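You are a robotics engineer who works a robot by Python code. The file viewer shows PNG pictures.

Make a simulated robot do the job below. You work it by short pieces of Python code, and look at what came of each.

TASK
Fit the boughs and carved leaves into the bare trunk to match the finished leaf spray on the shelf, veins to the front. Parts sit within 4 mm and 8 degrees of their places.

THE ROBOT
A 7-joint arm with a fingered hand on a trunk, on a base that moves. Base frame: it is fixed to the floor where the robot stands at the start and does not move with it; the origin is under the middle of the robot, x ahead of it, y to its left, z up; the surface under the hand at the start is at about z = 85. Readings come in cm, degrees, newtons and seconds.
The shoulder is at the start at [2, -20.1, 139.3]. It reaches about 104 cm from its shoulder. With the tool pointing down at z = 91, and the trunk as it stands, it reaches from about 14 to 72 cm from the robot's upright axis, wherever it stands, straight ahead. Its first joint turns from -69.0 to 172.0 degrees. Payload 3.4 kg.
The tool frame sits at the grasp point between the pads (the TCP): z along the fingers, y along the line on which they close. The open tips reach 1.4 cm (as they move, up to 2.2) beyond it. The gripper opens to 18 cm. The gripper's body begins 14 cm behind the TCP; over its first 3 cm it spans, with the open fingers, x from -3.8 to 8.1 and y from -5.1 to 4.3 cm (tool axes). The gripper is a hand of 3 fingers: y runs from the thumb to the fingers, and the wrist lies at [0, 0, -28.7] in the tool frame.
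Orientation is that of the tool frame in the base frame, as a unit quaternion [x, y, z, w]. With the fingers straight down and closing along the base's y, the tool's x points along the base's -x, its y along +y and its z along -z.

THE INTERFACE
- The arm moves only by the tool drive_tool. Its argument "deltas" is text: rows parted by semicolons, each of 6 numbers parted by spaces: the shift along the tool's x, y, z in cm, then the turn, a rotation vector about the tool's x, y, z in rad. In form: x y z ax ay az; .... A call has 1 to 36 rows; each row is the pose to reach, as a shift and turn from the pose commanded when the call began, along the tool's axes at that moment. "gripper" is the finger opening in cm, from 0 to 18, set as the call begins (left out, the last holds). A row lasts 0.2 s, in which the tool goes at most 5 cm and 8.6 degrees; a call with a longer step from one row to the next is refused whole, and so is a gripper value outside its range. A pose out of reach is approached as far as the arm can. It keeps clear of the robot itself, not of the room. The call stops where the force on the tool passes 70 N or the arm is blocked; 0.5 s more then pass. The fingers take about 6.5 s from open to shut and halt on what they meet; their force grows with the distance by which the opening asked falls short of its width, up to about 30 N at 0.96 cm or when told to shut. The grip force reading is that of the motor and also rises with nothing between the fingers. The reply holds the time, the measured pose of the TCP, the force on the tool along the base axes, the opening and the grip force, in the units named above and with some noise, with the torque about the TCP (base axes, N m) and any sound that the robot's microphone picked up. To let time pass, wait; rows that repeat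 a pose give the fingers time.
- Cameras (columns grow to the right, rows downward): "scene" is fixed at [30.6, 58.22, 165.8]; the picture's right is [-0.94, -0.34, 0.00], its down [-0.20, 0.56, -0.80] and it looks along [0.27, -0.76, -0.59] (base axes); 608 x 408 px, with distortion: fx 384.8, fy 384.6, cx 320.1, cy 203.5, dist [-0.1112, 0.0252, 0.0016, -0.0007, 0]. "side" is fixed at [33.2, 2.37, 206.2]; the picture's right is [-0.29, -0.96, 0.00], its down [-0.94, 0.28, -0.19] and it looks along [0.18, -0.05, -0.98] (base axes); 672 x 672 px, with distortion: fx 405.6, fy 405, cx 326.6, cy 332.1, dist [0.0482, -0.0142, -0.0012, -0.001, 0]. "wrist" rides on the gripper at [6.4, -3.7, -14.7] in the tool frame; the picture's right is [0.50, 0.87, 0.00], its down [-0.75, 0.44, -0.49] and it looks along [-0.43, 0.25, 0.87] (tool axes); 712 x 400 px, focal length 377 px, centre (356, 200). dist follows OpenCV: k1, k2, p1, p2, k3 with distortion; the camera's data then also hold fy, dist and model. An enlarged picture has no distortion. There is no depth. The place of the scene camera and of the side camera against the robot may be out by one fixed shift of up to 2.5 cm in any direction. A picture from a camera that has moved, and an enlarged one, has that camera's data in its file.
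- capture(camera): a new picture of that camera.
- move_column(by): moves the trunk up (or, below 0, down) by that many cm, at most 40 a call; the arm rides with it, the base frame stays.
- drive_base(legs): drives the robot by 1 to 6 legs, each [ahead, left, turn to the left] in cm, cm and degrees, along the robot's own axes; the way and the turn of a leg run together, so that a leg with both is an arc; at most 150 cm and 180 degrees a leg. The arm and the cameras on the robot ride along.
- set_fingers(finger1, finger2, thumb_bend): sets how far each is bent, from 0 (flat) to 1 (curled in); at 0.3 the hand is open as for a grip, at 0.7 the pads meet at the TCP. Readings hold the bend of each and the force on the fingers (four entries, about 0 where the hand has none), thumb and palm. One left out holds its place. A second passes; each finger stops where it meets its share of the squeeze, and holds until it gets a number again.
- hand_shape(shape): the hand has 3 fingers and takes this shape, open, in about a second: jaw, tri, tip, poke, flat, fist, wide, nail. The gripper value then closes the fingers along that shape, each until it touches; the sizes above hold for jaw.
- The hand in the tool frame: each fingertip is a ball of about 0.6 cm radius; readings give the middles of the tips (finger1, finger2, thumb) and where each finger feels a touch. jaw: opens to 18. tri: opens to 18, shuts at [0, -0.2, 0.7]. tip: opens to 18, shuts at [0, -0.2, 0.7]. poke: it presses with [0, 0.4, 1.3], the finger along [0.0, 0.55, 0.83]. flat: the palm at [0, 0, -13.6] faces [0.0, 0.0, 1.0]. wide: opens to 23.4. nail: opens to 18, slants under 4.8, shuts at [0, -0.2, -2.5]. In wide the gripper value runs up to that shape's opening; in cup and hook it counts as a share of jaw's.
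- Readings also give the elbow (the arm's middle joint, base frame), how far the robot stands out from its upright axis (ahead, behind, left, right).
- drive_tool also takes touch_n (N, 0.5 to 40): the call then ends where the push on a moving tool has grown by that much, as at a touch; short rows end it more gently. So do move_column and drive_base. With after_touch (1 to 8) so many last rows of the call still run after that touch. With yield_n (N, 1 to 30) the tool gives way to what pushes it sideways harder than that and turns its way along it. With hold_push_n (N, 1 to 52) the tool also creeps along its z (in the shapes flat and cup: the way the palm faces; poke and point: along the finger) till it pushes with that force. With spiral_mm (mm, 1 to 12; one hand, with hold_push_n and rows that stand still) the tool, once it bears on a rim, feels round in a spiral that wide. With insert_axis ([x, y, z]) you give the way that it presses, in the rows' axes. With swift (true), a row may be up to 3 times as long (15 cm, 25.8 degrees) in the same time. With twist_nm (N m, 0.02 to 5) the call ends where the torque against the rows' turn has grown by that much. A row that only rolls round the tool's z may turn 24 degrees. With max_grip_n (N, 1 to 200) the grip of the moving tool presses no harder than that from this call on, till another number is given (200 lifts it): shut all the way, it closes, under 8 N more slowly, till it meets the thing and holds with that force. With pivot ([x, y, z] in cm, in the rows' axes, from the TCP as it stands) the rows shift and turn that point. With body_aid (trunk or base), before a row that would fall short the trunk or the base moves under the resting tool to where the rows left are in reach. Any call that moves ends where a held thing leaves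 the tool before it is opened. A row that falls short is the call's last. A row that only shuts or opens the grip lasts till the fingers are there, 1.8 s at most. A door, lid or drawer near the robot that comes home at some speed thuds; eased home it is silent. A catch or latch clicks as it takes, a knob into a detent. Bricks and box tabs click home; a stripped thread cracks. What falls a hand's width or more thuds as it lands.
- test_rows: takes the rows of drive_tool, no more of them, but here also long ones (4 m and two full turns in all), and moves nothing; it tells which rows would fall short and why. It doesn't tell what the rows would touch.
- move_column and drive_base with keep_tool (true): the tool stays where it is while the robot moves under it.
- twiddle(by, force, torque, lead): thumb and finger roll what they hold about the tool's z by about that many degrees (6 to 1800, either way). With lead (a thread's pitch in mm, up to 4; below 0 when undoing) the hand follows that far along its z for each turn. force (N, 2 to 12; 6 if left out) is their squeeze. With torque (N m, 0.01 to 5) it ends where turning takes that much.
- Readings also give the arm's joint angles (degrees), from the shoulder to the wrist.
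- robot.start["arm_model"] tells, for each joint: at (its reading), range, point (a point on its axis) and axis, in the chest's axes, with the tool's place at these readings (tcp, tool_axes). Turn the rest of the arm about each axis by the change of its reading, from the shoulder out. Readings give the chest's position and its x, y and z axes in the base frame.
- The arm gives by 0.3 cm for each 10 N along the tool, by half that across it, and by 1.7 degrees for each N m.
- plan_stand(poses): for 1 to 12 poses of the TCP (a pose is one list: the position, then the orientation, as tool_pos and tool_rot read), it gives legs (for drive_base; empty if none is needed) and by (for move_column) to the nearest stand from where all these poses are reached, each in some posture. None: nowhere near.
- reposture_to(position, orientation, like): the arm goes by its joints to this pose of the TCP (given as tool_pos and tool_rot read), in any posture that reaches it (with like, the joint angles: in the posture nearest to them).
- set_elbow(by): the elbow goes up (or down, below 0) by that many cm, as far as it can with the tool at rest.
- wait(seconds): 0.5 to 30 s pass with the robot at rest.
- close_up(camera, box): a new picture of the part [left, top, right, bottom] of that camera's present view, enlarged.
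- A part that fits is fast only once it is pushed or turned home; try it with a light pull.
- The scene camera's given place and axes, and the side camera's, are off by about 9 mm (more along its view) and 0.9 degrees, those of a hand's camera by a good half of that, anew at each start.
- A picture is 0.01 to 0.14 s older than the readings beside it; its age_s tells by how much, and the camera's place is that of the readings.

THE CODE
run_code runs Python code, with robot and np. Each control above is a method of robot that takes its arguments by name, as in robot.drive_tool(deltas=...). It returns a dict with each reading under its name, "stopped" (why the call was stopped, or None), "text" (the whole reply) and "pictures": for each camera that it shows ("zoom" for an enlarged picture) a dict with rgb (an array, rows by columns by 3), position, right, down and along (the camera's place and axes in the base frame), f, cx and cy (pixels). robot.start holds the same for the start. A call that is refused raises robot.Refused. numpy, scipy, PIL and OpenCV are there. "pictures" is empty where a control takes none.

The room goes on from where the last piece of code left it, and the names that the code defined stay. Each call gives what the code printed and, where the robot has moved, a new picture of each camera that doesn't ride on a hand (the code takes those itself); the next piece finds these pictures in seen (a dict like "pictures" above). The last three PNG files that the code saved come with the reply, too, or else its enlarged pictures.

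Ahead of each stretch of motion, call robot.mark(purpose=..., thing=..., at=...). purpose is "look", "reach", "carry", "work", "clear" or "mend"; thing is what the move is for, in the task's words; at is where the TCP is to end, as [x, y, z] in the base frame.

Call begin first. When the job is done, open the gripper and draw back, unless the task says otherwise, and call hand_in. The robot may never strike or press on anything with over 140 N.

Request:
begin()

```text
The code runs in /workdir/runs/start0.
t: 0.0
tool_pos: [31.05, -55.76, 121.55]
tool_rot: [0.0, 1.0, 0.0, -0.001]
contact_force: [0.2, 0.8, -0.7]
ft_torque: [-0.01, 0.02, 0.03]
finger_gap: 18.02
grip_force: 0.1
shape: jaw
bend: [0.3, 0.3, 0.3]
finger forces: [0.1, 0.1, 0.0, 0.1, 0.0, 0.0]
fingertips: [[8.35, 4.86, 0.72], [-8.33, 4.77, 0.69], [-0.01, -9.57, 0.67]]
joint angles: [66.1, 107.2, -52.1, 124.0, 103.8, -98.4, -69.9]
elbow: [-5.14, -57.65, 144.88]
trunk travel left (down, up): [-49.9, 4.4]
robot x, y, heading: [-0.2, -0.58, -0.1]
stands out: [40.2, 25.8, 23.9, 66.0]
chest position: [0.14, -0.9, 139.27]
chest axes: [[1.0, 0.0, -0.002], [0.0, 1.0, 0.0063], [0.002, -0.0063, 1.0]]
at 0 s; pictures: scene, side
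```

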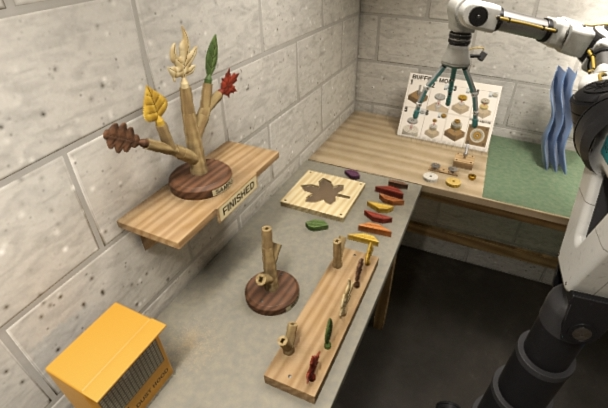

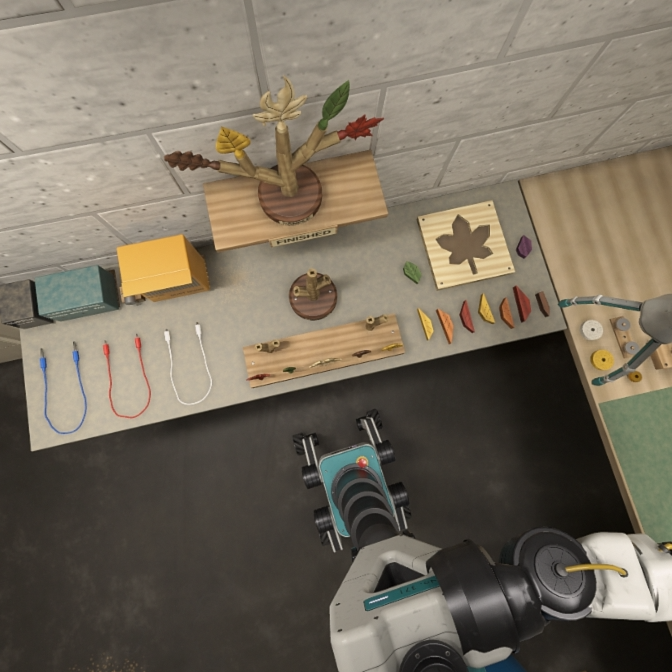

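```python
from PIL import Image
import cv2, json
print({k:(v if k not in ('pictures',) else list(v.keys())) for k,v in robot.start.items()})
def sv(p,name):
    Image.fromarray(np.asarray(p['rgb']).astype(np.uint8)).save(name)
def zoom(cam,box,name=None):
    r=robot.close_up(camera=cam,box=box)
    p=r['pictures']['zoom']
    if name: sv(p,name)
    return p
z1=zoom('scene',[90,15,270,215],'a.png')
z2=zoom('side',[155,60,395,250],'b.png')
z3=zoom('scene',[230,210,400,405],'c.png')
print({k:v for k,v in z1.items() if k!='rgb'}, z1['rgb'].shape)
```

```text
{'stopped': None, 'text': 't: 0.0\ntool_pos: [31.05, -55.76, 121.55]\ntool_rot: [0.0, 1.0, 0.0, -0.001]\ncontact_force: [0.2, 0.8, -0.7]\nft_torque: [-0.01, 0.02, 0.03]\nfinger_gap: 18.02\ngrip_force: 0.1\nshape: jaw\nbend: [0.3, 0.3, 0.3]\nfinger forces: [0.1, 0.1, 0.0, 0.1, 0.0, 0.0]\nfingertips: [[8.35, 4.86, 0.72], [-8.33, 4.77, 0.69], [-0.01, -9.57, 0.67]]\njoint angles: [66.1, 107.2, -52.1, 124.0, 103.8, -98.4, -69.9]\nelbow: [-5.14, -57.65, 144.88]\ntrunk travel left (down, up): [-49.9, 4.4]\nrobot x, y, heading: [-0.2, -0.58, -0.1]\nstands out: [40.2, 25.8, 23.9, 66.0]\nchest position: [0.14, -0.9, 139.27]\nchest axes: [[1.0, 0.0, -0.002], [0.0, 1.0, 0.0063], [0.002, -0.0063, 1.0]]', 't': 0.0, 'tool_pos': [31.05, -55.76, 121.55], 'tool_rot': [0.0, 1.0, 0.0, -0.001], 'contact_force': [0.2, 0.8, -0.7], 'ft_torque': [-0.01, 0.02, 0.03], 'finger_gap': 18.02, 'grip_force': 0.1, 'shape': 'jaw', 'bend': [0.3, 0.3, 0.3], 'finger forces': [0.1, 0.1, 0.0, 0.1, 0.0, 0.0], 'fingertips': [[8.35, 4.86, 0.72], [-8.33, 4.77, 0.69], [-0.01, -9.57, 0.67]], 'joint angles': [66.1, 107.2, -52.1, 124.0, 103.8, -98.4, -69.9], 'elbow': [-5.14, -57.65, 144.88], 'trunk travel left (down, up)': [-49.9, 4.4], 'robot x, y, heading': [-0.2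, -0.58, -0.1], 'stands out': [40.2, 25.8, 23.9, 66.0], 'chest position': [0.14, -0.9, 139.27], 'chest axes': [[1.0, 0.0, -0.002], [0.0, 1.0, 0.0063], [0.002, -0.0063, 1.0]], 'pictures': ['scene', 'wrist', 'side'], 'arm_model': {'at': [66.09, 107.21, -52.06, 124.01, 103.81, -98.45, -69.94], 'range': [[-66.0, 170.0], [-23.0, 147.0], [-147.0, 147.0], [2.0, 144.0], [-164.0, 164.0], [-115.0, 115.0], [-172.0, 172.0]], 'point': [[1.9, -11.72, 0.13], [1.9, -19.21, 0.18], [-1.23, -30.23, 1.63], [-5.5, -56.68, 5.85], [6.01, -55.76, 8.29], [30.72, -53.73, 11.86], [30.74, -53.81, 6.36]], 'axis': [[0.0, -1.0, 0.0063], [-0.4047, -0.0058, -0.9144], [-0.2706, -0.9545, 0.1258], [-0.218, 0.188, 0.9577], [0.9287, 0.3417, 0.1443], [0.3435, -0.9391, 0.0132], [0.0021, -0.0133, -0.9999]], 'slides': [False, False, False, False, False, False, False], 'tcp': [30.78, -54.12, -16.85], 'tool_axes': [[-1.0, -0.0005, -0.0021], [-0.0005, 0.9999, -0.0133], [0.0021, -0.0133, -0.9999]]}}
{'position': array([ 30.6 ,  58.22, 165.8 ]), 'right': array([-0.9411, -0.338 ,  0.    ]), 'down': array([-0.2009,  0.5595, -0.8041]), 'along': array([ 0.2718, -0.7568, -0.5944]), 'f': 736.8, 'cx': 587.4, 'cy': 387.0, 'age_s': 0.109} (410, 608, 3)
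at 0 s; pictures: a.png, b.png, c.png
```

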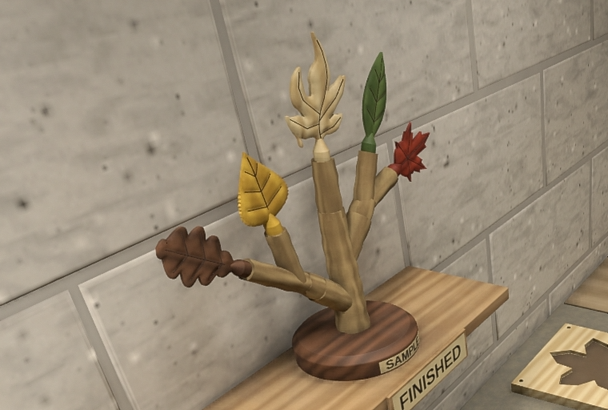

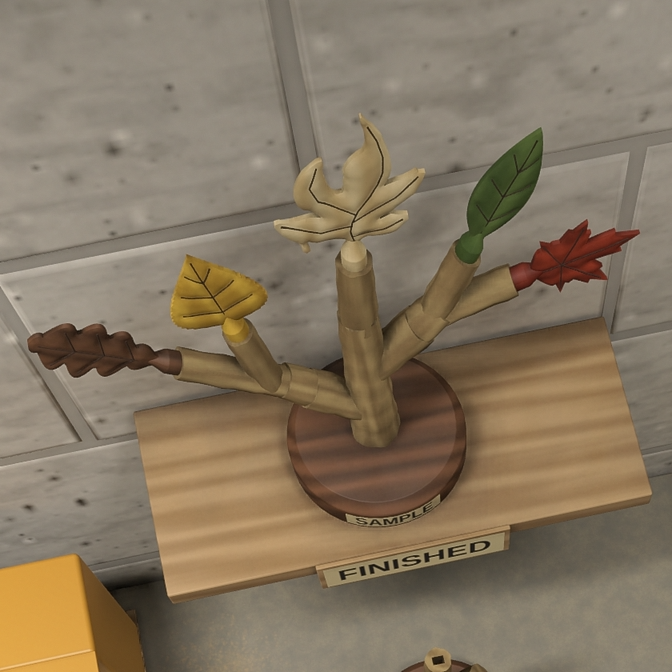

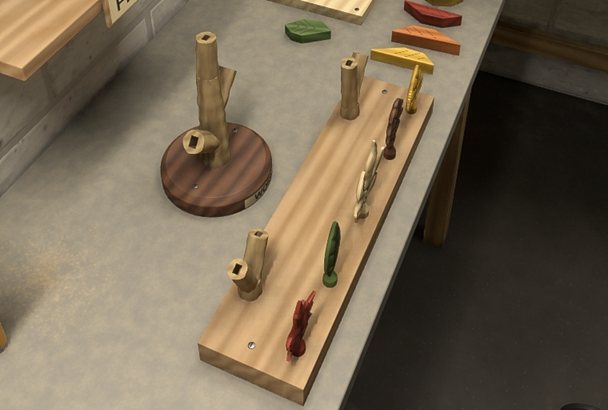

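```python
z4=zoom('side',[235,245,415,400],'a.png')
z5=zoom('side',[275,255,355,335],'b.png')
sv(robot.start['pictures']['wrist'],'c.png')
print({k:v for k,v in z5.items() if k!='rgb'})
print({k:v for k,v in robot.start['pictures']['wrist'].items() if k!='rgb'})
```

```text
{'position': array([ 33.2 ,   2.37, 206.2 ]), 'right': array([-0.2885, -0.9575,  0.    ]), 'down': array([-0.9402,  0.2833, -0.1891]), 'along': array([ 0.1811, -0.0546, -0.982 ]), 'f': 3409.1, 'cx': 433.2, 'cy': 647.4, 'age_s': 0.117}
{'position': array([ 24.66, -59.48, 136.26]), 'right': array([-0.5002,  0.866 , -0.0012]), 'down': array([0.7533, 0.4358, 0.4924]), 'along': array([ 0.4269,  0.2454, -0.8704]), 'f': 376.6, 'cx': 356.0, 'cy': 200.0, 'age_s': 0.103}
at 0 s; pictures: a.png, b.png, c.png
```

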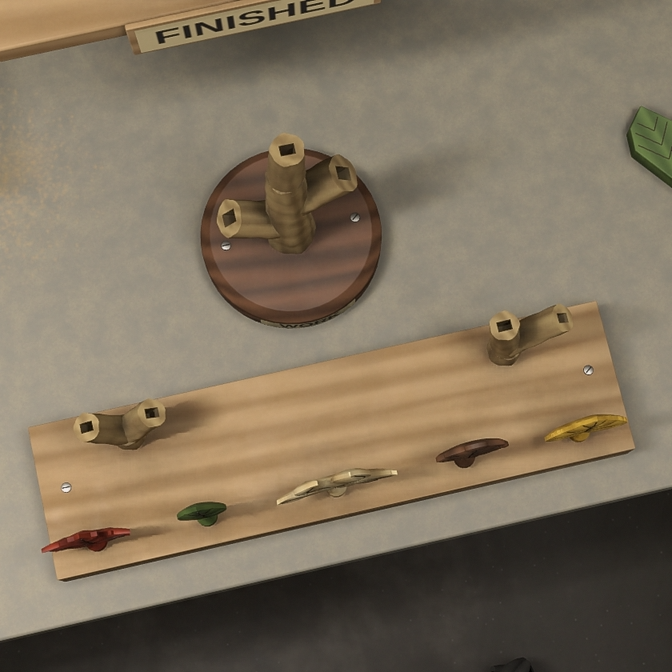

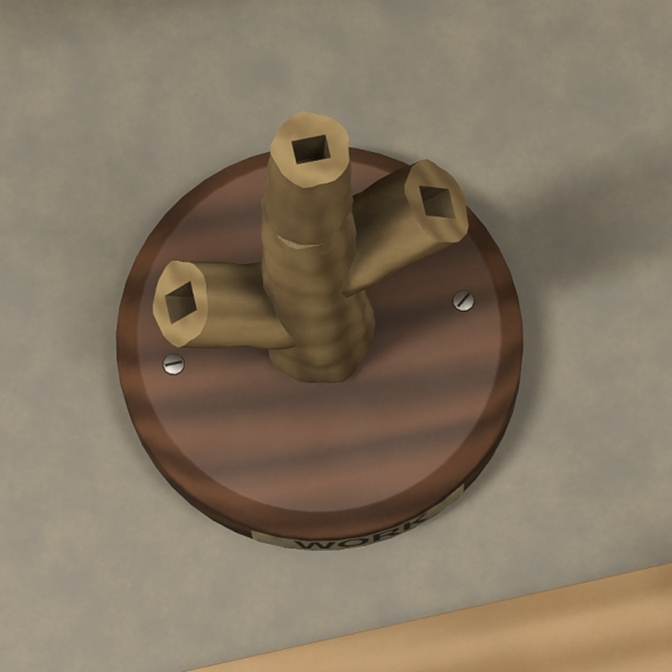

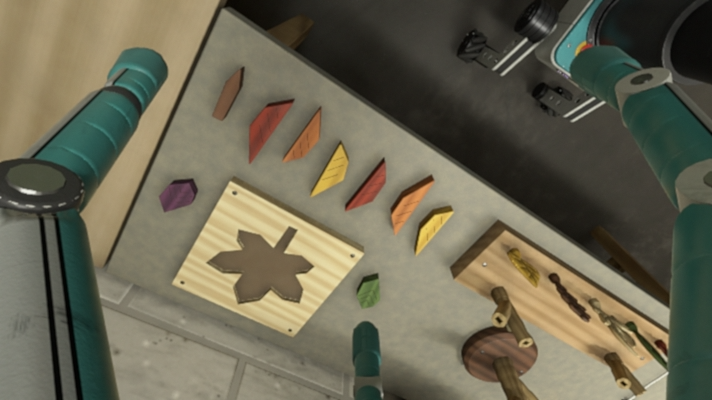

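```python
z6=zoom('side',[245,320,295,370],'a.png')
z7=zoom('side',[353,305,403,355],'b.png')
z8=zoom('scene',[265,310,345,390],'c.png')
```

```text
at 0 s; pictures: a.png, b.png, c.png
```

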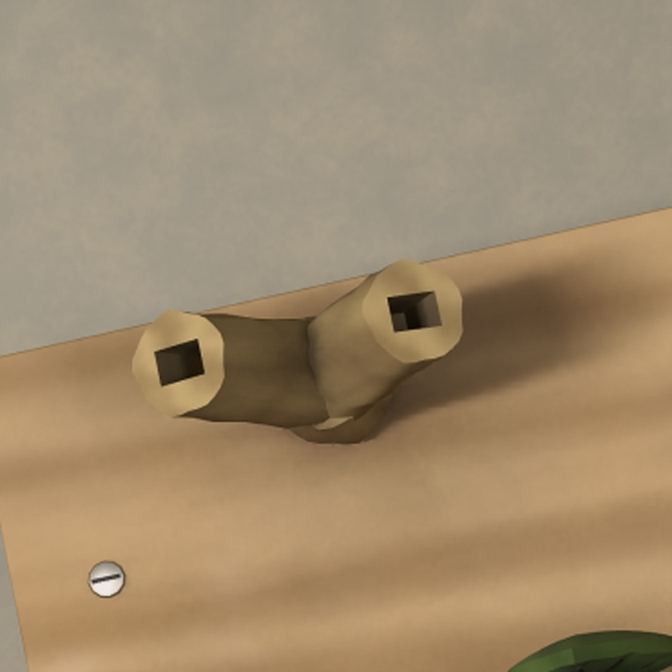

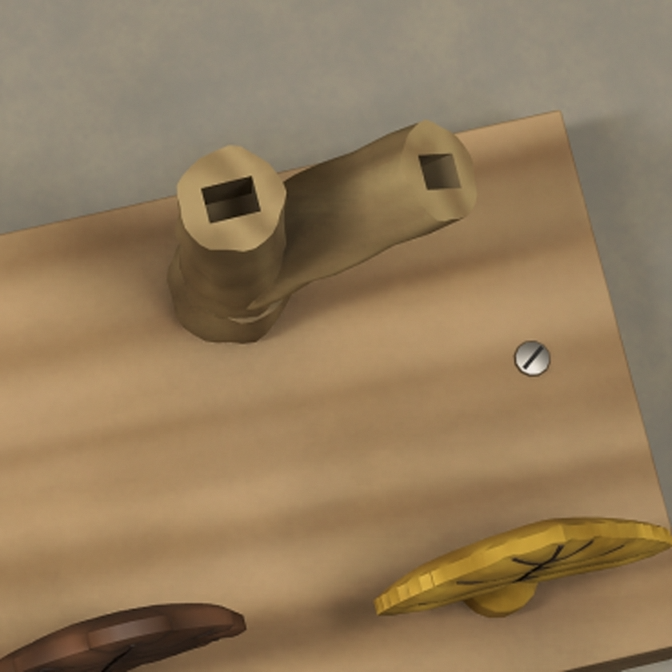

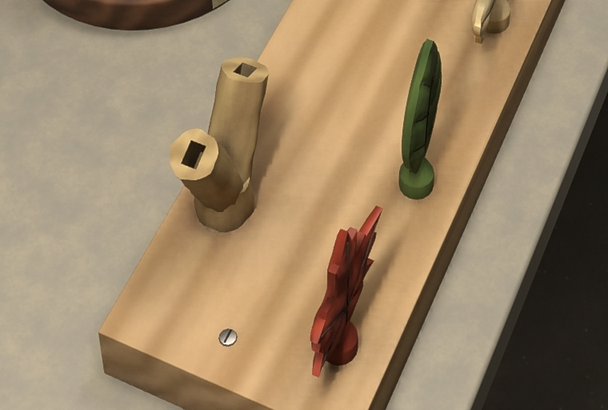

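```python
z9=zoom('side',[160,110,295,215],'a.png')
z10=zoom('side',[275,70,390,185],'b.png')
z11=zoom('scene',[95,80,215,185],'c.png')
```

```text
at 0 s; pictures: a.png, b.png, c.png
```

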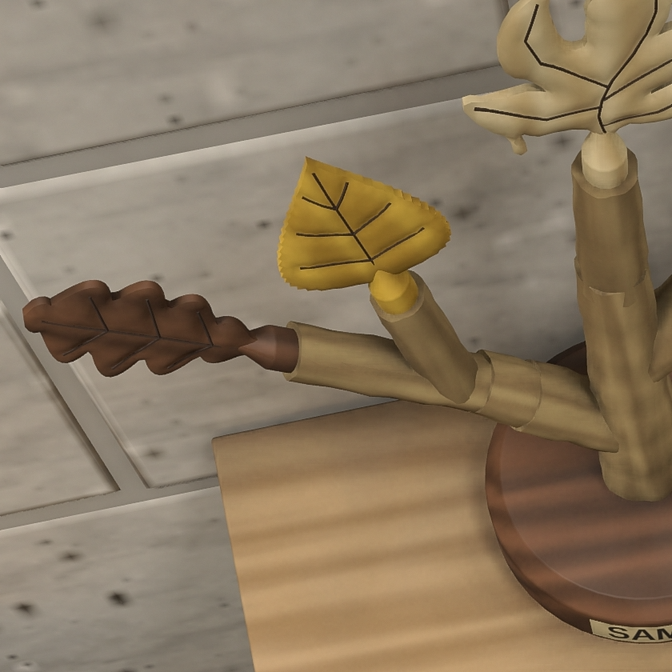

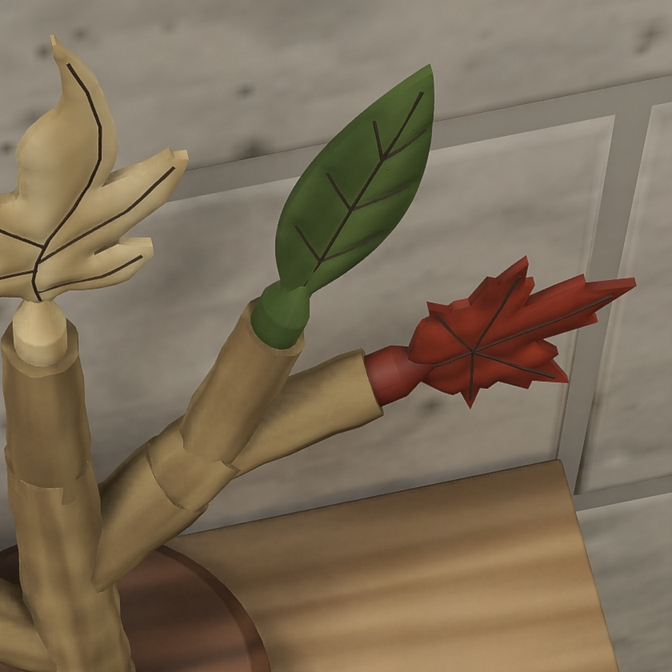

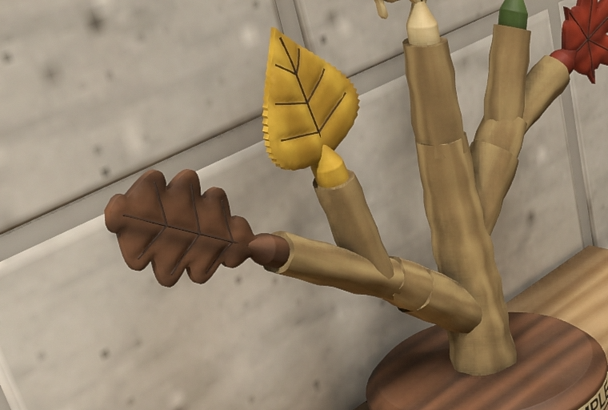

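```python
PICS={}
def Z(cam,box,key,name=None):
    r=robot.close_up(camera=cam,box=[float(b) for b in box])
    p=dict(r['pictures']['zoom']); p['cam']=cam
    p['tool_pos']=r.get('tool_pos'); p['tool_rot']=r.get('tool_rot')
    PICS[key]=p
    if name: sv(p,name)
    return p
p=Z('scene',[225,220,325,287],'sc_trunk','a.png')
print({k:v for k,v in p.items() if k!='rgb'})
p=Z('scene',[315,225,395,279],'sc_bR','b.png')
p=Z('scene',[370,0,570,135],'sc_hand','c.png')
r=robot.close_up(camera='wrist',box=[440,215,712,400])
print(r.keys(), r['text'])
```

```text
{'position': array([ 30.6 ,  58.22, 165.8 ]), 'right': array([-0.9411, -0.338 ,  0.    ]), 'down': array([-0.2009,  0.5595, -0.8041]), 'along': array([ 0.2718, -0.7568, -0.5944]), 'f': 2314.5, 'cx': 578.0, 'cy': -98.7, 'age_s': 0.109, 'cam': 'scene', 'tool_pos': None, 'tool_rot': None}
dict_keys(['stopped', 'text', '2.16 times; it has an f, cx and cy of its own', 'pictures']) 2.16 times; it has an f, cx and cy of its own
at 0 s; pictures: a.png, b.png, c.png
```

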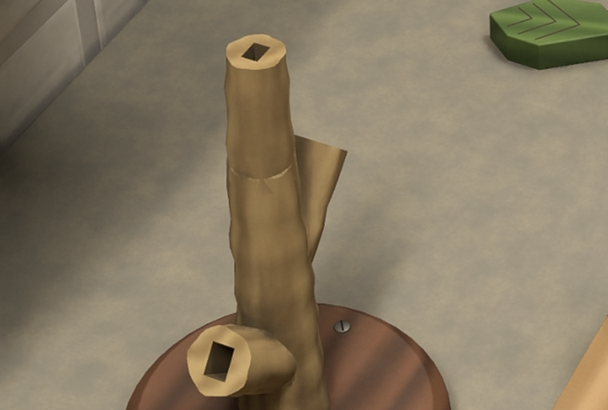

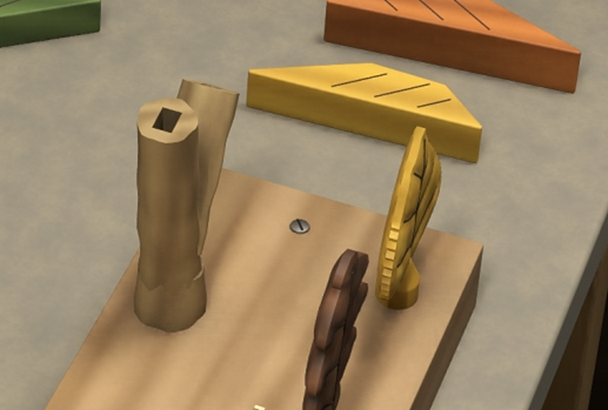

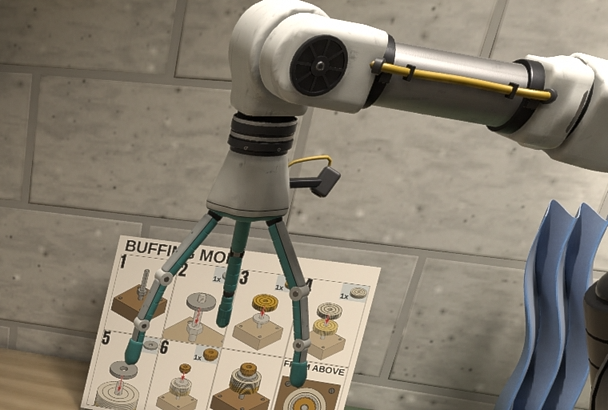

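```python
p=Z('wrist',[440,215,712,400],'w0_all','a.png')
p=Z('wrist',[455,275,575,345],'w0_bR','b.png')
p=Z('side',[540,270,672,402],'sd_hand','c.png')
for k,p in [('sd_trunk',z5),('sd_bL',z6),('sd_bR',z7),('sc_bL',z8),('sd_mL',z9),('sd_mR',z10),('sc_mL',z11),('sc_model',z1),('sd_model',z2),('sc_work',z3),('sd_work',z4)]:
    p=dict(p); p['cam']='side' if k.startswith('sd') else 'scene'; PICS[k]=p
for k,p in PICS.items(): print(k,p['f'],p['cx'],p['cy'],p['rgb'].shape)
```

```text
sc_trunk 2314.5 578.0 -98.7 (410, 608, 3)
sc_bR 2887.6 39.5 -161.5 (410, 608, 3)
sc_hand 1035.0 -128.3 594.9 (410, 608, 3)
w0_all 814.3 -57.7 -32.4 (400, 712, 3)
w0_bR 2152.0 -552.6 -428.6 (400, 712, 3)
sd_hand 2086.9 -1074.5 315.1 (672, 672, 3)
sd_trunk 3409.1 433.2 647.4 (672, 672, 3)
sd_bL 5441.4 1093.7 162.8 (672, 672, 3)
sd_bR 5450.2 -354.0 364.1 (672, 672, 3)
sc_bL 1874.6 379.2 -523.2 (410, 608, 3)
sd_mL 2042.6 828.0 1178.9 (672, 672, 3)
sd_mR 2388.8 301.1 1524.3 (672, 672, 3)
sc_mL 1413.4 932.9 478.1 (410, 608, 3)
sc_model 736.8 587.4 387.0 (410, 608, 3)
sd_model 1146.0 479.2 827.6 (672, 672, 3)
sc_work 780.3 314.5 -13.2 (410, 608, 3)
sd_work 1517.9 341.5 371.5 (672, 672, 3)
at 0 s; pictures: a.png, b.png, c.png
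```

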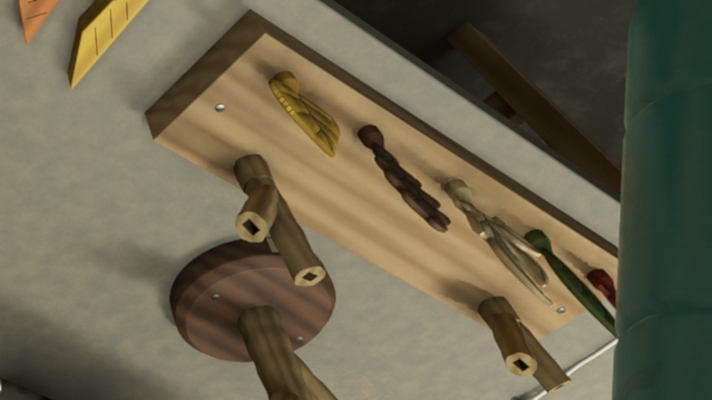

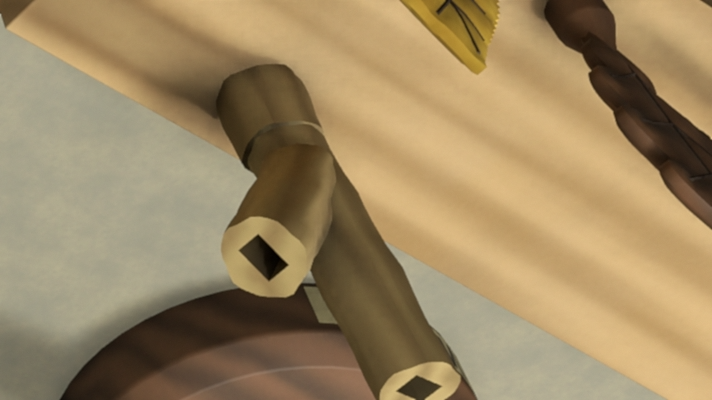

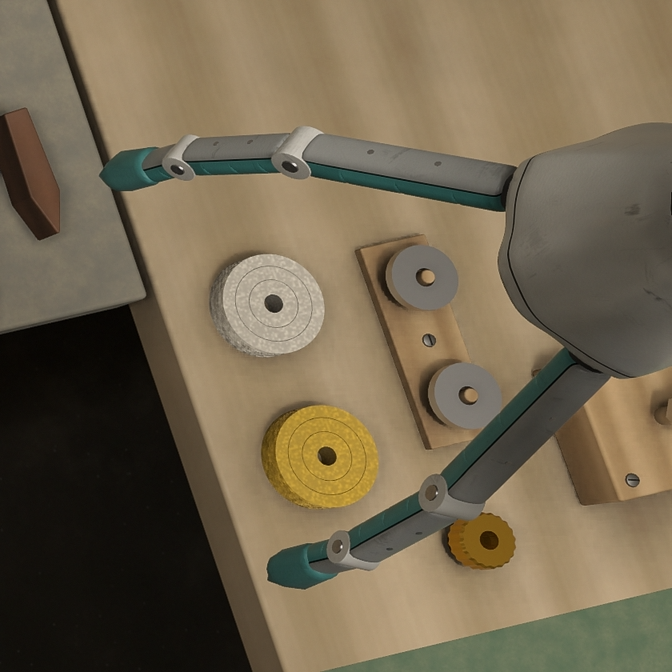

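```python
from scipy.spatial.transform import Rotation as Rot
from scipy.optimize import least_squares
from scipy import ndimage as ndi
np.set_printoptions(precision=3,suppress=True,linewidth=160)
def U(v): v=np.asarray(v,float); return v/np.linalg.norm(v)
def ortho(M):
    u,s,vt=np.linalg.svd(M); return u@vt
def gray(p): return np.asarray(p['rgb']).astype(float)@[0.4,0.45,0.15]
def refine_quad(key,pts,w=3.0,it=3):
    g=ndi.gaussian_filter(gray(PICS[key]),0.7); P=np.array(pts,float)
    for _ in range(it):
        c=P.mean(0); L=[]
        for i in range(4):
            a,b=P[i],P[(i+1)%4]; d=U(b-a); n=np.array([d[1],-d[0]])
            if n@((a+b)/2-c)<0: n=-n
            E=[]
            for t in np.linspace(0.2,0.8,15):
                s=np.arange(-w,w+.01,0.1); q=a+(b-a)*t
                xy=q[None]+s[:,None]*n[None]
                v=ndi.map_coordinates(g,[xy[:,1],xy[:,0]],order=3,mode='nearest',prefilter=False)
                dv=np.gradient(v); k=np.argmax(dv); wv=np.clip(dv-0.5*dv[k],0,None)*(abs(s-s[k])<2.5)
                if wv.sum()>0: E.append(q+n*(wv@s/wv.sum()))
            E=np.array(E); m=E.mean(0); u,s_,vt=np.linalg.svd(E-m); nn=vt[1]; L.append((nn,nn@m))
        P=np.array([np.linalg.solve([L[i-1][0],L[i][0]],[L[i-1][1],L[i][1]]) for i in range(4)])
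    return P
OBS=[]  # (key, name, u, v)
def addq(key,name,pts,ref=True,w=3.0):
    P=refine_quad(key,pts,w) if ref else np.array(pts,float)
    global OBS
    OBS=[o for o in OBS if not(o[0]==key and o[1][:-1]==name+'_')]
    for i in range(4): OBS.append((key,f'{name}_{i}',*P[i]))
    print(key,name,'moved',np.linalg.norm(P-np.array(pts),axis=1))
def addp(key,name,u,v):
    global OBS
    OBS=[o for o in OBS if not(o[0]==key and o[1]==name)]
    OBS.append((key,name,u,v))
# corner order: 0 back-left(+x,+y), 1 back-right, 2 front-right, 3 front-left
addq('sd_trunk','Tt',[(291,140),(326,135),(330,158),(295,164)])
addq('sd_trunk','Tl',[(165,296),(191,281),(193,309),(168,323)])
addq('sd_trunk','Tr',[(420,186),(447,190),(453,218),(426,214)])
addq('sd_bL','Al',[(154,350),(199,339),(205,374),(162,386)])
addq('sd_bL','Ar',[(387,297),(436,291),(442,326),(394,332)])
addq('sd_bR','Bl',[(201,188),(252,176),(260,210),(209,223)])
addq('sd_bR','Br',[(417,155),(452,154),(461,188),(426,190)])
addq('sc_trunk','Tt',[(242,57),(256,43),(270,47),(257,61)])
addq('sc_trunk','Tl',[(204,375),(213,341),(234,348),(225,382)])
addq('sc_bR','Bl',[(152,129),(163,108),(182,112),(171,133)])
addq('sc_bL','Al',[(181,164),(190,141),(206,146),(197,168)])
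addq('sc_bL','Ar',[(232,72),(241,63),(256,67),(248,76)],w=2)
addq('w0_bR','Br',[(269,281),(239,252),(257,234),(288,264)])
addp('sd_trunk','sTl',173,364);addp('sd_trunk','sTr',463,301);addp('sd_bL','sRl',106,579);addp('sd_bR','sRr',532,358)
addp('sc_trunk','sTr',342,326);addp('sc_bR','sRr',299,227);addp('sc_bL','sRl',228,338);addp('sc_work','sTl',195,187)
addp('w0_all','sRr',220,107);addp('w0_all','sRl',561,310);addp('w0_all','sTr',215,296);addp('w0_all','sTl',300,339)
# rack top corners
addp('sd_work','Rbl',29,426);addp('sd_work','Rbr',596,302);addp('sd_work','Rfr',635,448);addp('sd_work','Rfl',59,579)
addp('sc_bL','Rbl',100,333);addp('sc_bR','Rfr',483,245);addp('sc_work','Rfl',305,390)
addp('w0_all','Rbr',154,139);addp('w0_all','Rfr',265,33)
CORR={'scene':np.zeros(6),'side':np.zeros(6),'wrist':np.zeros(6)}
def campose(p,corr=None):
    c=(corr or CORR)[p['cam']]
    if 'R0' not in p: p['R0']=ortho(np.array([p['right'],p['down'],p['along']]).T)
    R=p['R0']
    return np.array(p['position'])+R@c[:3], R@Rot.from_rotvec(c[3:]).as_matrix()
def proj(p,X,corr=None):
    if isinstance(p,str): p=PICS[p]
    o,R=campose(p,corr); q=(np.atleast_2d(X)-o)@R
    return np.c_[p['cx']+p['f']*q[:,0]/q[:,2],p['cy']+p['f']*q[:,1]/q[:,2]]
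def ray(p,u,v,corr=None):
    if isinstance(p,str): p=PICS[p]
    o,R=campose(p,corr); return o,U(R@[(u-p['cx'])/p['f'],(v-p['cy'])/p['f'],1])
def tri(lst):
    A=np.zeros((3,3));b=np.zeros(3);rs=[ray(*l) for l in lst]
    for o,d in rs:
        M=np.eye(3)-np.outer(d,d);A+=M;b+=M@o
    X=np.linalg.solve(A,b)
    return X,[round(float(np.linalg.norm(np.cross(X-o,d))),3) for o,d in rs]
def onplane(key,u,v,p0,n):
    o,d=ray(key,u,v); n=np.array(n,float); return o+d*((np.array(p0)-o)@n)/(d@n)
names=sorted({o[1] for o in OBS})
for n in names:
    l=[(o[0],o[2],o[3]) for o in OBS if o[1]==n]
    if len(l)>1: print(n,*tri(l))
```

```text
sd_trunk Tt moved [0.934 1.566 1.027 1.247]
sd_trunk Tl moved [0.838 1.201 3.396 2.856]
sd_trunk Tr moved [1.94  1.802 2.093 0.951]
sd_bL Al moved [1.377 1.929 1.063 1.39 ]
sd_bL Ar moved [0.389 1.897 0.808 0.404]
sd_bR Bl moved [0.494 1.034 0.825 0.482]
sd_bR Br moved [0.55  1.157 0.833 0.728]
sc_trunk Tt moved [1.533 2.6   0.14  0.295]
sc_trunk Tl moved [1.362 0.348 0.239 0.693]
sc_bR Bl moved [2.021 1.432 0.424 0.364]
sc_bL Al moved [1.125 1.451 0.411 1.92 ]
sc_bL Ar moved [0.985 1.555 1.095 1.335]
w0_bR Br moved [0.632 2.281 0.819 0.79 ]
Al_0 [55.423 16.069 93.172] [0.454, 0.454]
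Al_1 [55.356 15.08  93.539] [0.455, 0.455]
Al_2 [54.604 15.135 93.545] [0.445, 0.445]
Al_3 [54.673 16.123 93.195] [0.439, 0.439]
Ar_0 [55.091 11.072 93.327] [0.46, 0.46]
Ar_1 [55.057 10.113 92.821] [0.443, 0.443]
Ar_2 [54.285 10.169 92.825] [0.446, 0.446]
Ar_3 [54.346 11.13  93.34 ] [0.445, 0.445]
Bl_0 [ 53.382 -15.921  95.741] [0.428, 0.428]
Bl_1 [ 53.321 -16.993  95.829] [0.423, 0.423]
Bl_2 [ 52.561 -16.948  95.826] [0.417, 0.417]
Bl_3 [ 52.623 -15.865  95.747] [0.42, 0.42]
Br_0 [ 52.233 -19.812  97.1  ] [0.752, 0.752]
Br_1 [ 52.173 -20.626  96.493] [0.755, 0.755]
Br_2 [ 51.44  -20.582  96.507] [0.74, 0.74]
Br_3 [ 51.5   -19.775  97.113] [0.727, 0.727]
Rbl [57.776 20.819 85.932] [0.566, 0.566]
Rbr [ 53.679 -24.81   88.754] [0.779, 0.779]
Rfl [45.319 21.65  86.06 ] [0.547, 0.547]
Rfr [ 41.892 -23.585  87.48 ] [1.186, 0.756, 0.664]
Tl_0 [68.296  1.271 92.265] [0.512, 0.512]
Tl_1 [68.222  0.289 93.332] [0.514, 0.514]
Tl_2 [67.181  0.363 93.33 ] [0.505, 0.505]
Tl_3 [67.252  1.346 92.261] [0.506, 0.506]
Tt_0 [ 67.681  -3.702 105.918] [0.495, 0.495]
Tt_1 [ 67.628  -4.766 105.835] [0.486, 0.486]
Tt_2 [ 66.876  -4.724 105.822] [0.48, 0.48]
Tt_3 [ 66.93   -3.649 105.921] [0.486, 0.486]
sRl [51.657 19.587 87.65 ] [0.885, 0.42, 0.529]
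sRr [ 48.832 -22.046  87.531] [1.217, 0.731, 0.694]
sTl [66.894  2.515 87.194] [1.188, 0.608, 0.698]
sTr [66.191 -8.133 87.158] [1.188, 0.627, 0.691]
at 0 s; pictures: none, as the robot has not moved
```

```python
def pose_of(r): return np.array(r['tool_pos'],float), Rot.from_quat(r['tool_rot']).as_matrix()
P0,R0=pose_of(robot.start)
KNOWN={}
ft=np.array(robot.start['fingertips'])
for n,t in zip(['f1','f2','th'],ft): KNOWN['k0'+n]=P0+R0@t
print(KNOWN)
for k in ['sd_hand','sc_hand']: print(k,proj(k,np.array(list(KNOWN.values()))))
p=Z('scene',[405,95,485,149],'sc_tips','a.png')
print(proj('sc_tips',np.array(list(KNOWN.values()))))
p=Z('wrist',[70,30,220,114],'w0_f2','b.png')
p=Z('wrist',[290,305,440,389],'w0_th','c.png')
print(proj('w0_f2',KNOWN['k0f2']),proj('w0_th',KNOWN['k0th']),PICS['w0_f2']['f'],PICS['w0_th']['f'])
```

```text
{'k0f1': array([ 22.699, -50.9  , 120.847]), 'k0f2': array([ 39.379, -50.99 , 120.843]), 'k0th': array([ 31.059, -65.33 , 120.88 ])}
sd_hand [[254.95  583.889]
 [ 96.844 201.477]
 [493.607 290.421]]
sc_hand [[299.77  369.722]
 [137.038 347.522]
 [227.183 310.257]]
[[527.672 203.957]
 [ 93.815 144.768]
 [334.148  45.416]]
[[1358.179 1398.2  ]] [[ -690.883 -1143.38 ]] 1787.6 1787.6
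at 0 s; pictures: a.png, b.png, c.png
```

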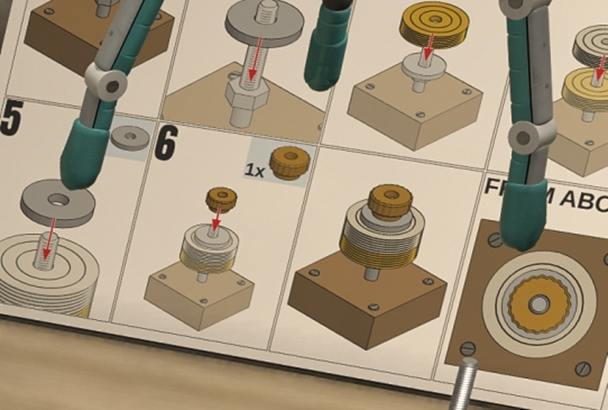

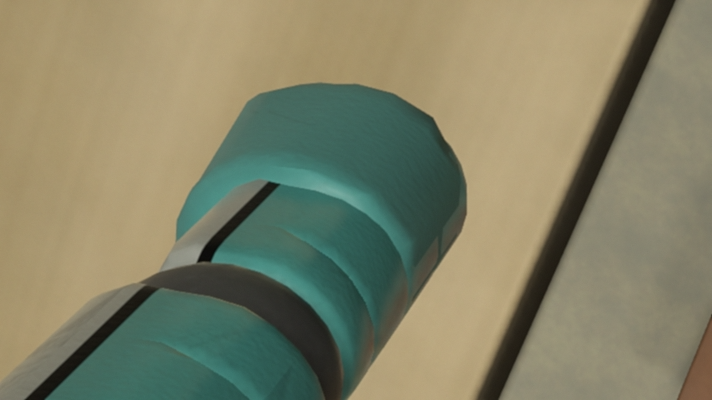

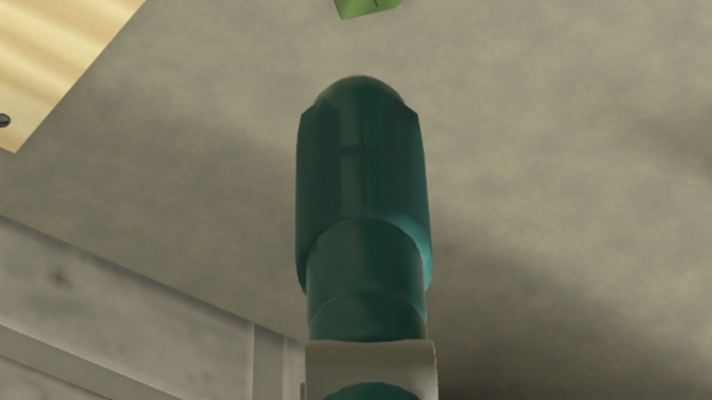

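```python
addp('sc_tips','k0f1',521,235);addp('sc_tips','k0f2',79,175);addp('sc_tips','k0th',320,78)
addp('sd_hand','k0f2',114,175);addp('sd_hand','k0f1',280,571);addp('w0_th','k0f2',359,128)
# more wide ties
p=Z('side',[405,185,565,345],'sd_puz','a.png')
p=Z('scene',[270,145,420,246],'sc_puz','b.png')
p=Z('wrist',[150,160,480,345],'w0_puz','c.png')
```

```text
at 0 s; pictures: a.png, b.png, c.png
```

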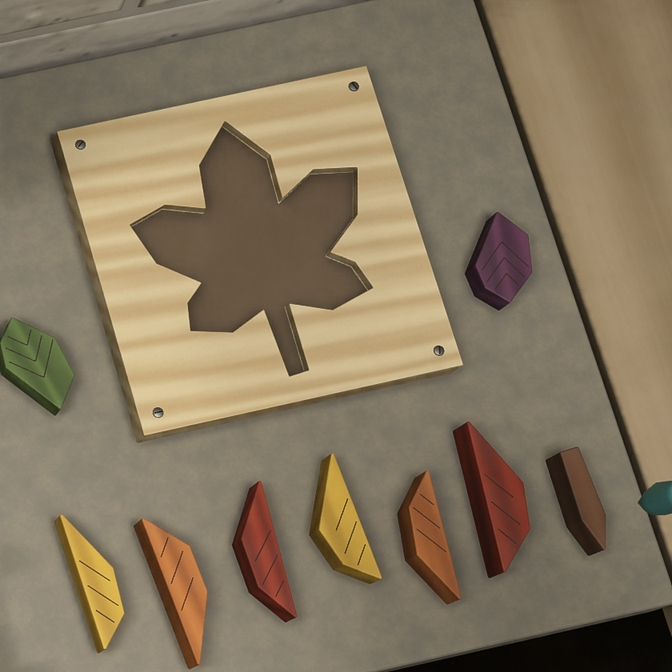

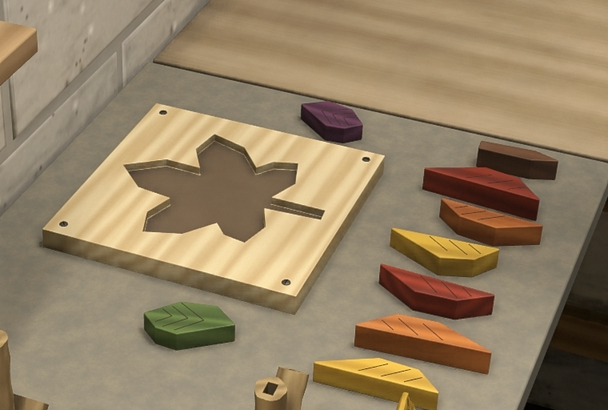

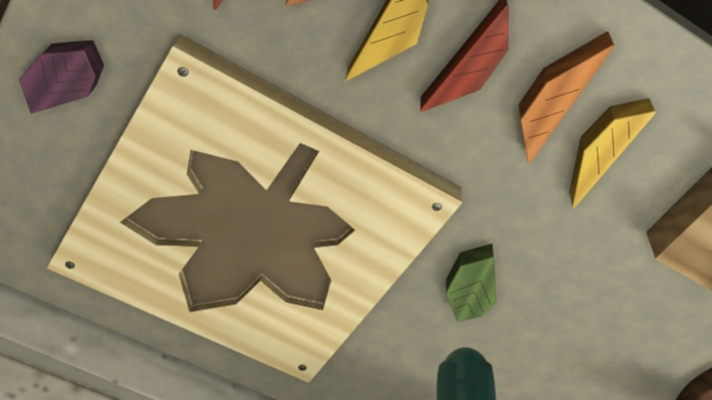

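```python
for n,a,b,c in [('pbl',(80,145),(63,224),(302,367)),('pbr',(353,86),(163,112),(70,265)),('pfr',(438,351),(366,159),(183,72)),('pfl',(158,412),(286,282),(437,207))]:
    addp('sd_puz',n,*a);addp('sc_puz',n,*b);addp('w0_puz',n,*c)
# model / shelf
for n,a,b in [('mCtip',(360,113),(312,33)),('mGtip',(541,127),(381,52)),('mYtip',(187,255),(244,151)),('shfr',(651,494),(508,289)),('shbr',(605,319),(411,266))]:
    addp('sd_model',n,*a);addp('sc_model',n,*b)
LEVEL=[['pbl','pbr','pfr','pfl'],['sRl','sRr'],['sTl','sTr'],['Rbl','Rbr','Rfl','Rfr']]
PT={}
def bundle(verbose=True,exclude=()):
    global PT
    obs=[o for o in OBS if o[0] not in exclude]
    cnt={}
    for o in obs: cnt.setdefault(o[1],set()).add(tuple(np.round(PICS[o[0]]['position'],0)))
    nm=[n for n in sorted(cnt) if len(cnt[n])>1 and n not in KNOWN]
    obs=[o for o in obs if o[1] in nm or o[1] in KNOWN]
    X0=np.array([tri([(o[0],o[2],o[3]) for o in obs if o[1]==n])[0] for n in nm]); ix={n:i for i,n in enumerate(nm)}
    keys=sorted({o[0] for o in obs}); byk={k:[o for o in obs if o[0]==k] for k in keys}
    def f(x,det=False):
        corr={'scene':x[0:6],'side':x[6:12],'wrist':x[12:18]}; X=x[18:].reshape(-1,3); r=[];D=[]
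        for k in keys:
            oo=byk[k]; Xs=np.array([KNOWN[o[1]] if o[1] in KNOWN else X[ix[o[1]]] for o in oo])
            e=proj(k,Xs,corr)-np.array([o[2:4] for o in oo]); s=np.array([3.0 if o[1] in KNOWN else 1.0 for o in oo])
            r.append((e/s[:,None]).ravel()); D+=[(k,o[1],ee) for o,ee in zip(oo,e)]
        for c,(a,b) in {'scene':(1.5,.012),'side':(1.5,.012),'wrist':(.4,.008)}.items(): r+= [corr[c][:3]/a,corr[c][3:]/b]
        for L in LEVEL:
            z=np.array([X[ix[n],2] for n in L if n in ix]); r.append((z-z.mean())/0.03)
        return D if det else np.concatenate(r)
    s=least_squares(f,np.r_[CORR['scene'],CORR['side'],CORR['wrist'],X0.ravel()],loss='soft_l1',x_scale='jac')
    CORR['scene'],CORR['side'],CORR['wrist']=s.x[:6],s.x[6:12],s.x[12:18]
    PT=dict(zip(nm,s.x[18:].reshape(-1,3)))
    sd=np.sqrt(np.diag(np.linalg.inv(s.jac.T@s.jac)))
    print('cost',s.cost,len(s.fun)); 
    for i,c in enumerate(CORR): print(c,CORR[c][:3],np.degrees(CORR[c][3:]),'sd',sd[6*i:6*i+3],np.degrees(sd[6*i+3:6*i+6]))
    for k,n,e in f(s.x,True):
        if np.linalg.norm(e)>2: print('res',k,n,e)
    if verbose:
        for n in nm: print(n,PT[n],sd[18+3*ix[n]:21+3*ix[n]])
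bundle()
```

```text
cost 13.227177071449486 224
scene [0.299 0.402 1.823] [1.018 0.302 0.008] sd [0.543 0.347 0.799] [0.146 0.248 0.197]
side [0.625 0.275 2.772] [-0.388  0.061  0.072] sd [0.44  0.432 0.599] [0.219 0.163 0.25 ]
wrist [-0.545 -0.412  0.377] [-0.272  0.084  0.218] sd [0.1   0.102 0.175] [0.197 0.201 0.243]
res sc_tips k0f1 [-2.909  0.478]
res sd_hand k0f2 [3.087 0.412]
res sd_work Rbl [0.218 2.041]
Al_0 [54.241 14.986 95.216] [0.319 0.503 0.25 ]
Al_1 [54.176 14.037 95.579] [0.315 0.496 0.248]
Al_2 [53.453 14.089 95.575] [0.314 0.495 0.248]
Al_3 [53.516 15.037 95.228] [0.317 0.502 0.25 ]
Ar_0 [53.902 10.192 95.464] [0.301 0.469 0.248]
Ar_1 [53.849  9.272 95.01 ] [0.297 0.463 0.251]
Ar_2 [53.115  9.325 95.004] [0.296 0.462 0.25 ]
Ar_3 [53.182 10.247 95.467] [0.299 0.468 0.248]
Bl_0 [ 52.096 -15.517  98.44 ] [0.209 0.294 0.219]
Bl_1 [ 52.029 -16.53   98.555] [0.206 0.288 0.218]
Bl_2 [ 51.304 -16.49   98.544] [0.203 0.287 0.218]
Bl_3 [ 51.372 -15.467  98.437] [0.206 0.294 0.219]
Br_0 [ 51.769 -20.148  96.841] [0.195 0.263 0.212]
Br_1 [ 51.71  -20.948  96.227] [0.193 0.258 0.215]
Br_2 [ 50.991 -20.898  96.232] [0.191 0.257 0.214]
Br_3 [ 51.047 -20.103  96.846] [0.192 0.262 0.211]
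Rbl [56.363 19.558 88.475] [0.35  0.539 0.266]
Rbr [ 53.185 -25.076  88.479] [0.213 0.247 0.265]
Rfl [44.553 20.351 88.474] [0.342 0.538 0.266]
Rfr [ 41.463 -24.265  88.478] [0.168 0.229 0.263]
Tl_0 [66.407  0.845 94.837] [0.318 0.428 0.26 ]
Tl_1 [66.339 -0.091 95.86 ] [0.315 0.421 0.255]
Tl_2 [65.349 -0.023 95.846] [0.311 0.42  0.254]
Tl_3 [65.414  0.914 94.82 ] [0.314 0.427 0.259]
Tt_0 [ 65.896  -3.905 107.806] [0.303 0.392 0.206]
Tt_1 [ 65.832  -4.917 107.756] [0.3   0.386 0.205]
Tt_2 [ 65.114  -4.88  107.737] [0.297 0.385 0.204]
Tt_3 [ 65.18   -3.857 107.801] [0.3   0.391 0.205]
mCtip [ 80.803  -6.227 151.17 ] [0.44  0.433 0.3  ]
mGtip [ 80.165 -16.162 147.724] [0.409 0.384 0.283]
mYtip [ 81.748   4.94  143.219] [0.461 0.489 0.277]
pbl [ 78.729 -42.974  87.326] [0.349 0.25  0.296]
pbr [ 77.282 -63.623  87.33 ] [0.356 0.247 0.297]
pfl [ 58.038 -41.515  87.33 ] [0.209 0.181 0.293]
pfr [ 56.558 -62.124  87.326] [0.214 0.176 0.294]
sRl [51.113 18.024 88.588] [0.327 0.524 0.273]
sRr [ 48.255 -22.785  88.578] [0.186 0.249 0.269]
sTl [65.947  1.195 88.227] [0.322 0.433 0.291]
sTr [65.208 -9.182 88.228] [0.291 0.366 0.29 ]
shbr [ 86.93  -25.644 116.951] [0.423 0.356 0.304]
shfr [ 71.019 -24.432 116.67 ] [0.312 0.31  0.264]
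at 0 s; pictures: none, as the robot has not moved
```

```python
yaw=np.arctan2(-(PT['sRl']-PT['sRr'])[0],(PT['sRl']-PT['sRr'])[1]); print('yaw',np.degrees(yaw))
for a,b in [('sTl','sTr'),('pbl','pbr'),('mYtip','mGtip')]: d=PT[a]-PT[b]; print(np.degrees(np.arctan2(-d[0],d[1])),np.linalg.norm(d))
EX=np.array([np.cos(yaw),np.sin(yaw),0]);EY=np.array([-np.sin(yaw),np.cos(yaw),0]);EZ=np.array([0,0,1.])
def rectify(key,p0,e1,e2,r1,r2,s=30,grid=1):
    a=np.arange(r1[0],r1[1],1/s);b=np.arange(r2[1],r2[0],-1/s);A,B=np.meshgrid(a,b)
    X=np.array(p0)+A[...,None]*e1+B[...,None]*e2
    uv=proj(key,X.reshape(-1,3)).reshape(*A.shape,2).astype(np.float32)
    im=cv2.remap(np.asarray(PICS[key]['rgb']).astype(np.uint8),uv[...,0],uv[...,1],cv2.INTER_CUBIC)
    if grid:
        for x in np.arange(np.ceil(r1[0]/grid)*grid,r1[1],grid):
            for y in np.arange(np.ceil(r2[0]/grid)*grid,r2[1],grid):
                cv2.circle(im,(int(round((x-r1[0])*s)),int(round((r2[1]-y)*s))),2 if (abs(x)%5<1e-6 and abs(y)%5<1e-6) else 1,(0,0,255),-1)
    return im
Z('side',[255,105,365,215],'sd_mR2');Z('scene',[160,70,270,175],'sc_mR2')
m0=np.array([80.8,-5.5,120.])
ia=rectify('sd_model',m0,-EY,EZ,(-22,22),(-1,32),s=24);ib=rectify('sc_model',m0,-EY,EZ,(-22,22),(-1,32),s=24)
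Image.fromarray(ia).save('a.png');Image.fromarray(ib).save('b.png')
cen=lambda n: np.mean([PT[f'{n}_{i}'] for i in range(4)],0)
t0=(PT['sTl']+PT['sTr'])/2
ic=rectify('sc_work',t0,-EY,EZ,(-9,9),(-1,22),s=24)
a0=(cen('Al')+cen('Ar'))/2;a0[2]=88.48;b0=cen('Bl').copy();b0[2]=88.48
id_=rectify('sc_bL',a0,-EY,EZ,(-6,6),(-1,22),s=24);ie=rectify('sc_bR',b0,-EY,EZ,(-4,8),(-1,22),s=24)
Image.fromarray(np.hstack([ic,id_,ie])).save('c.png')
```

```text
yaw -4.006886129958723
-4.0763450558251435 10.403529417249226
-4.008553966128803 20.69899941968201
-4.290073276524576 21.635957977092627
at 0 s; pictures: a.png, b.png, c.png
```

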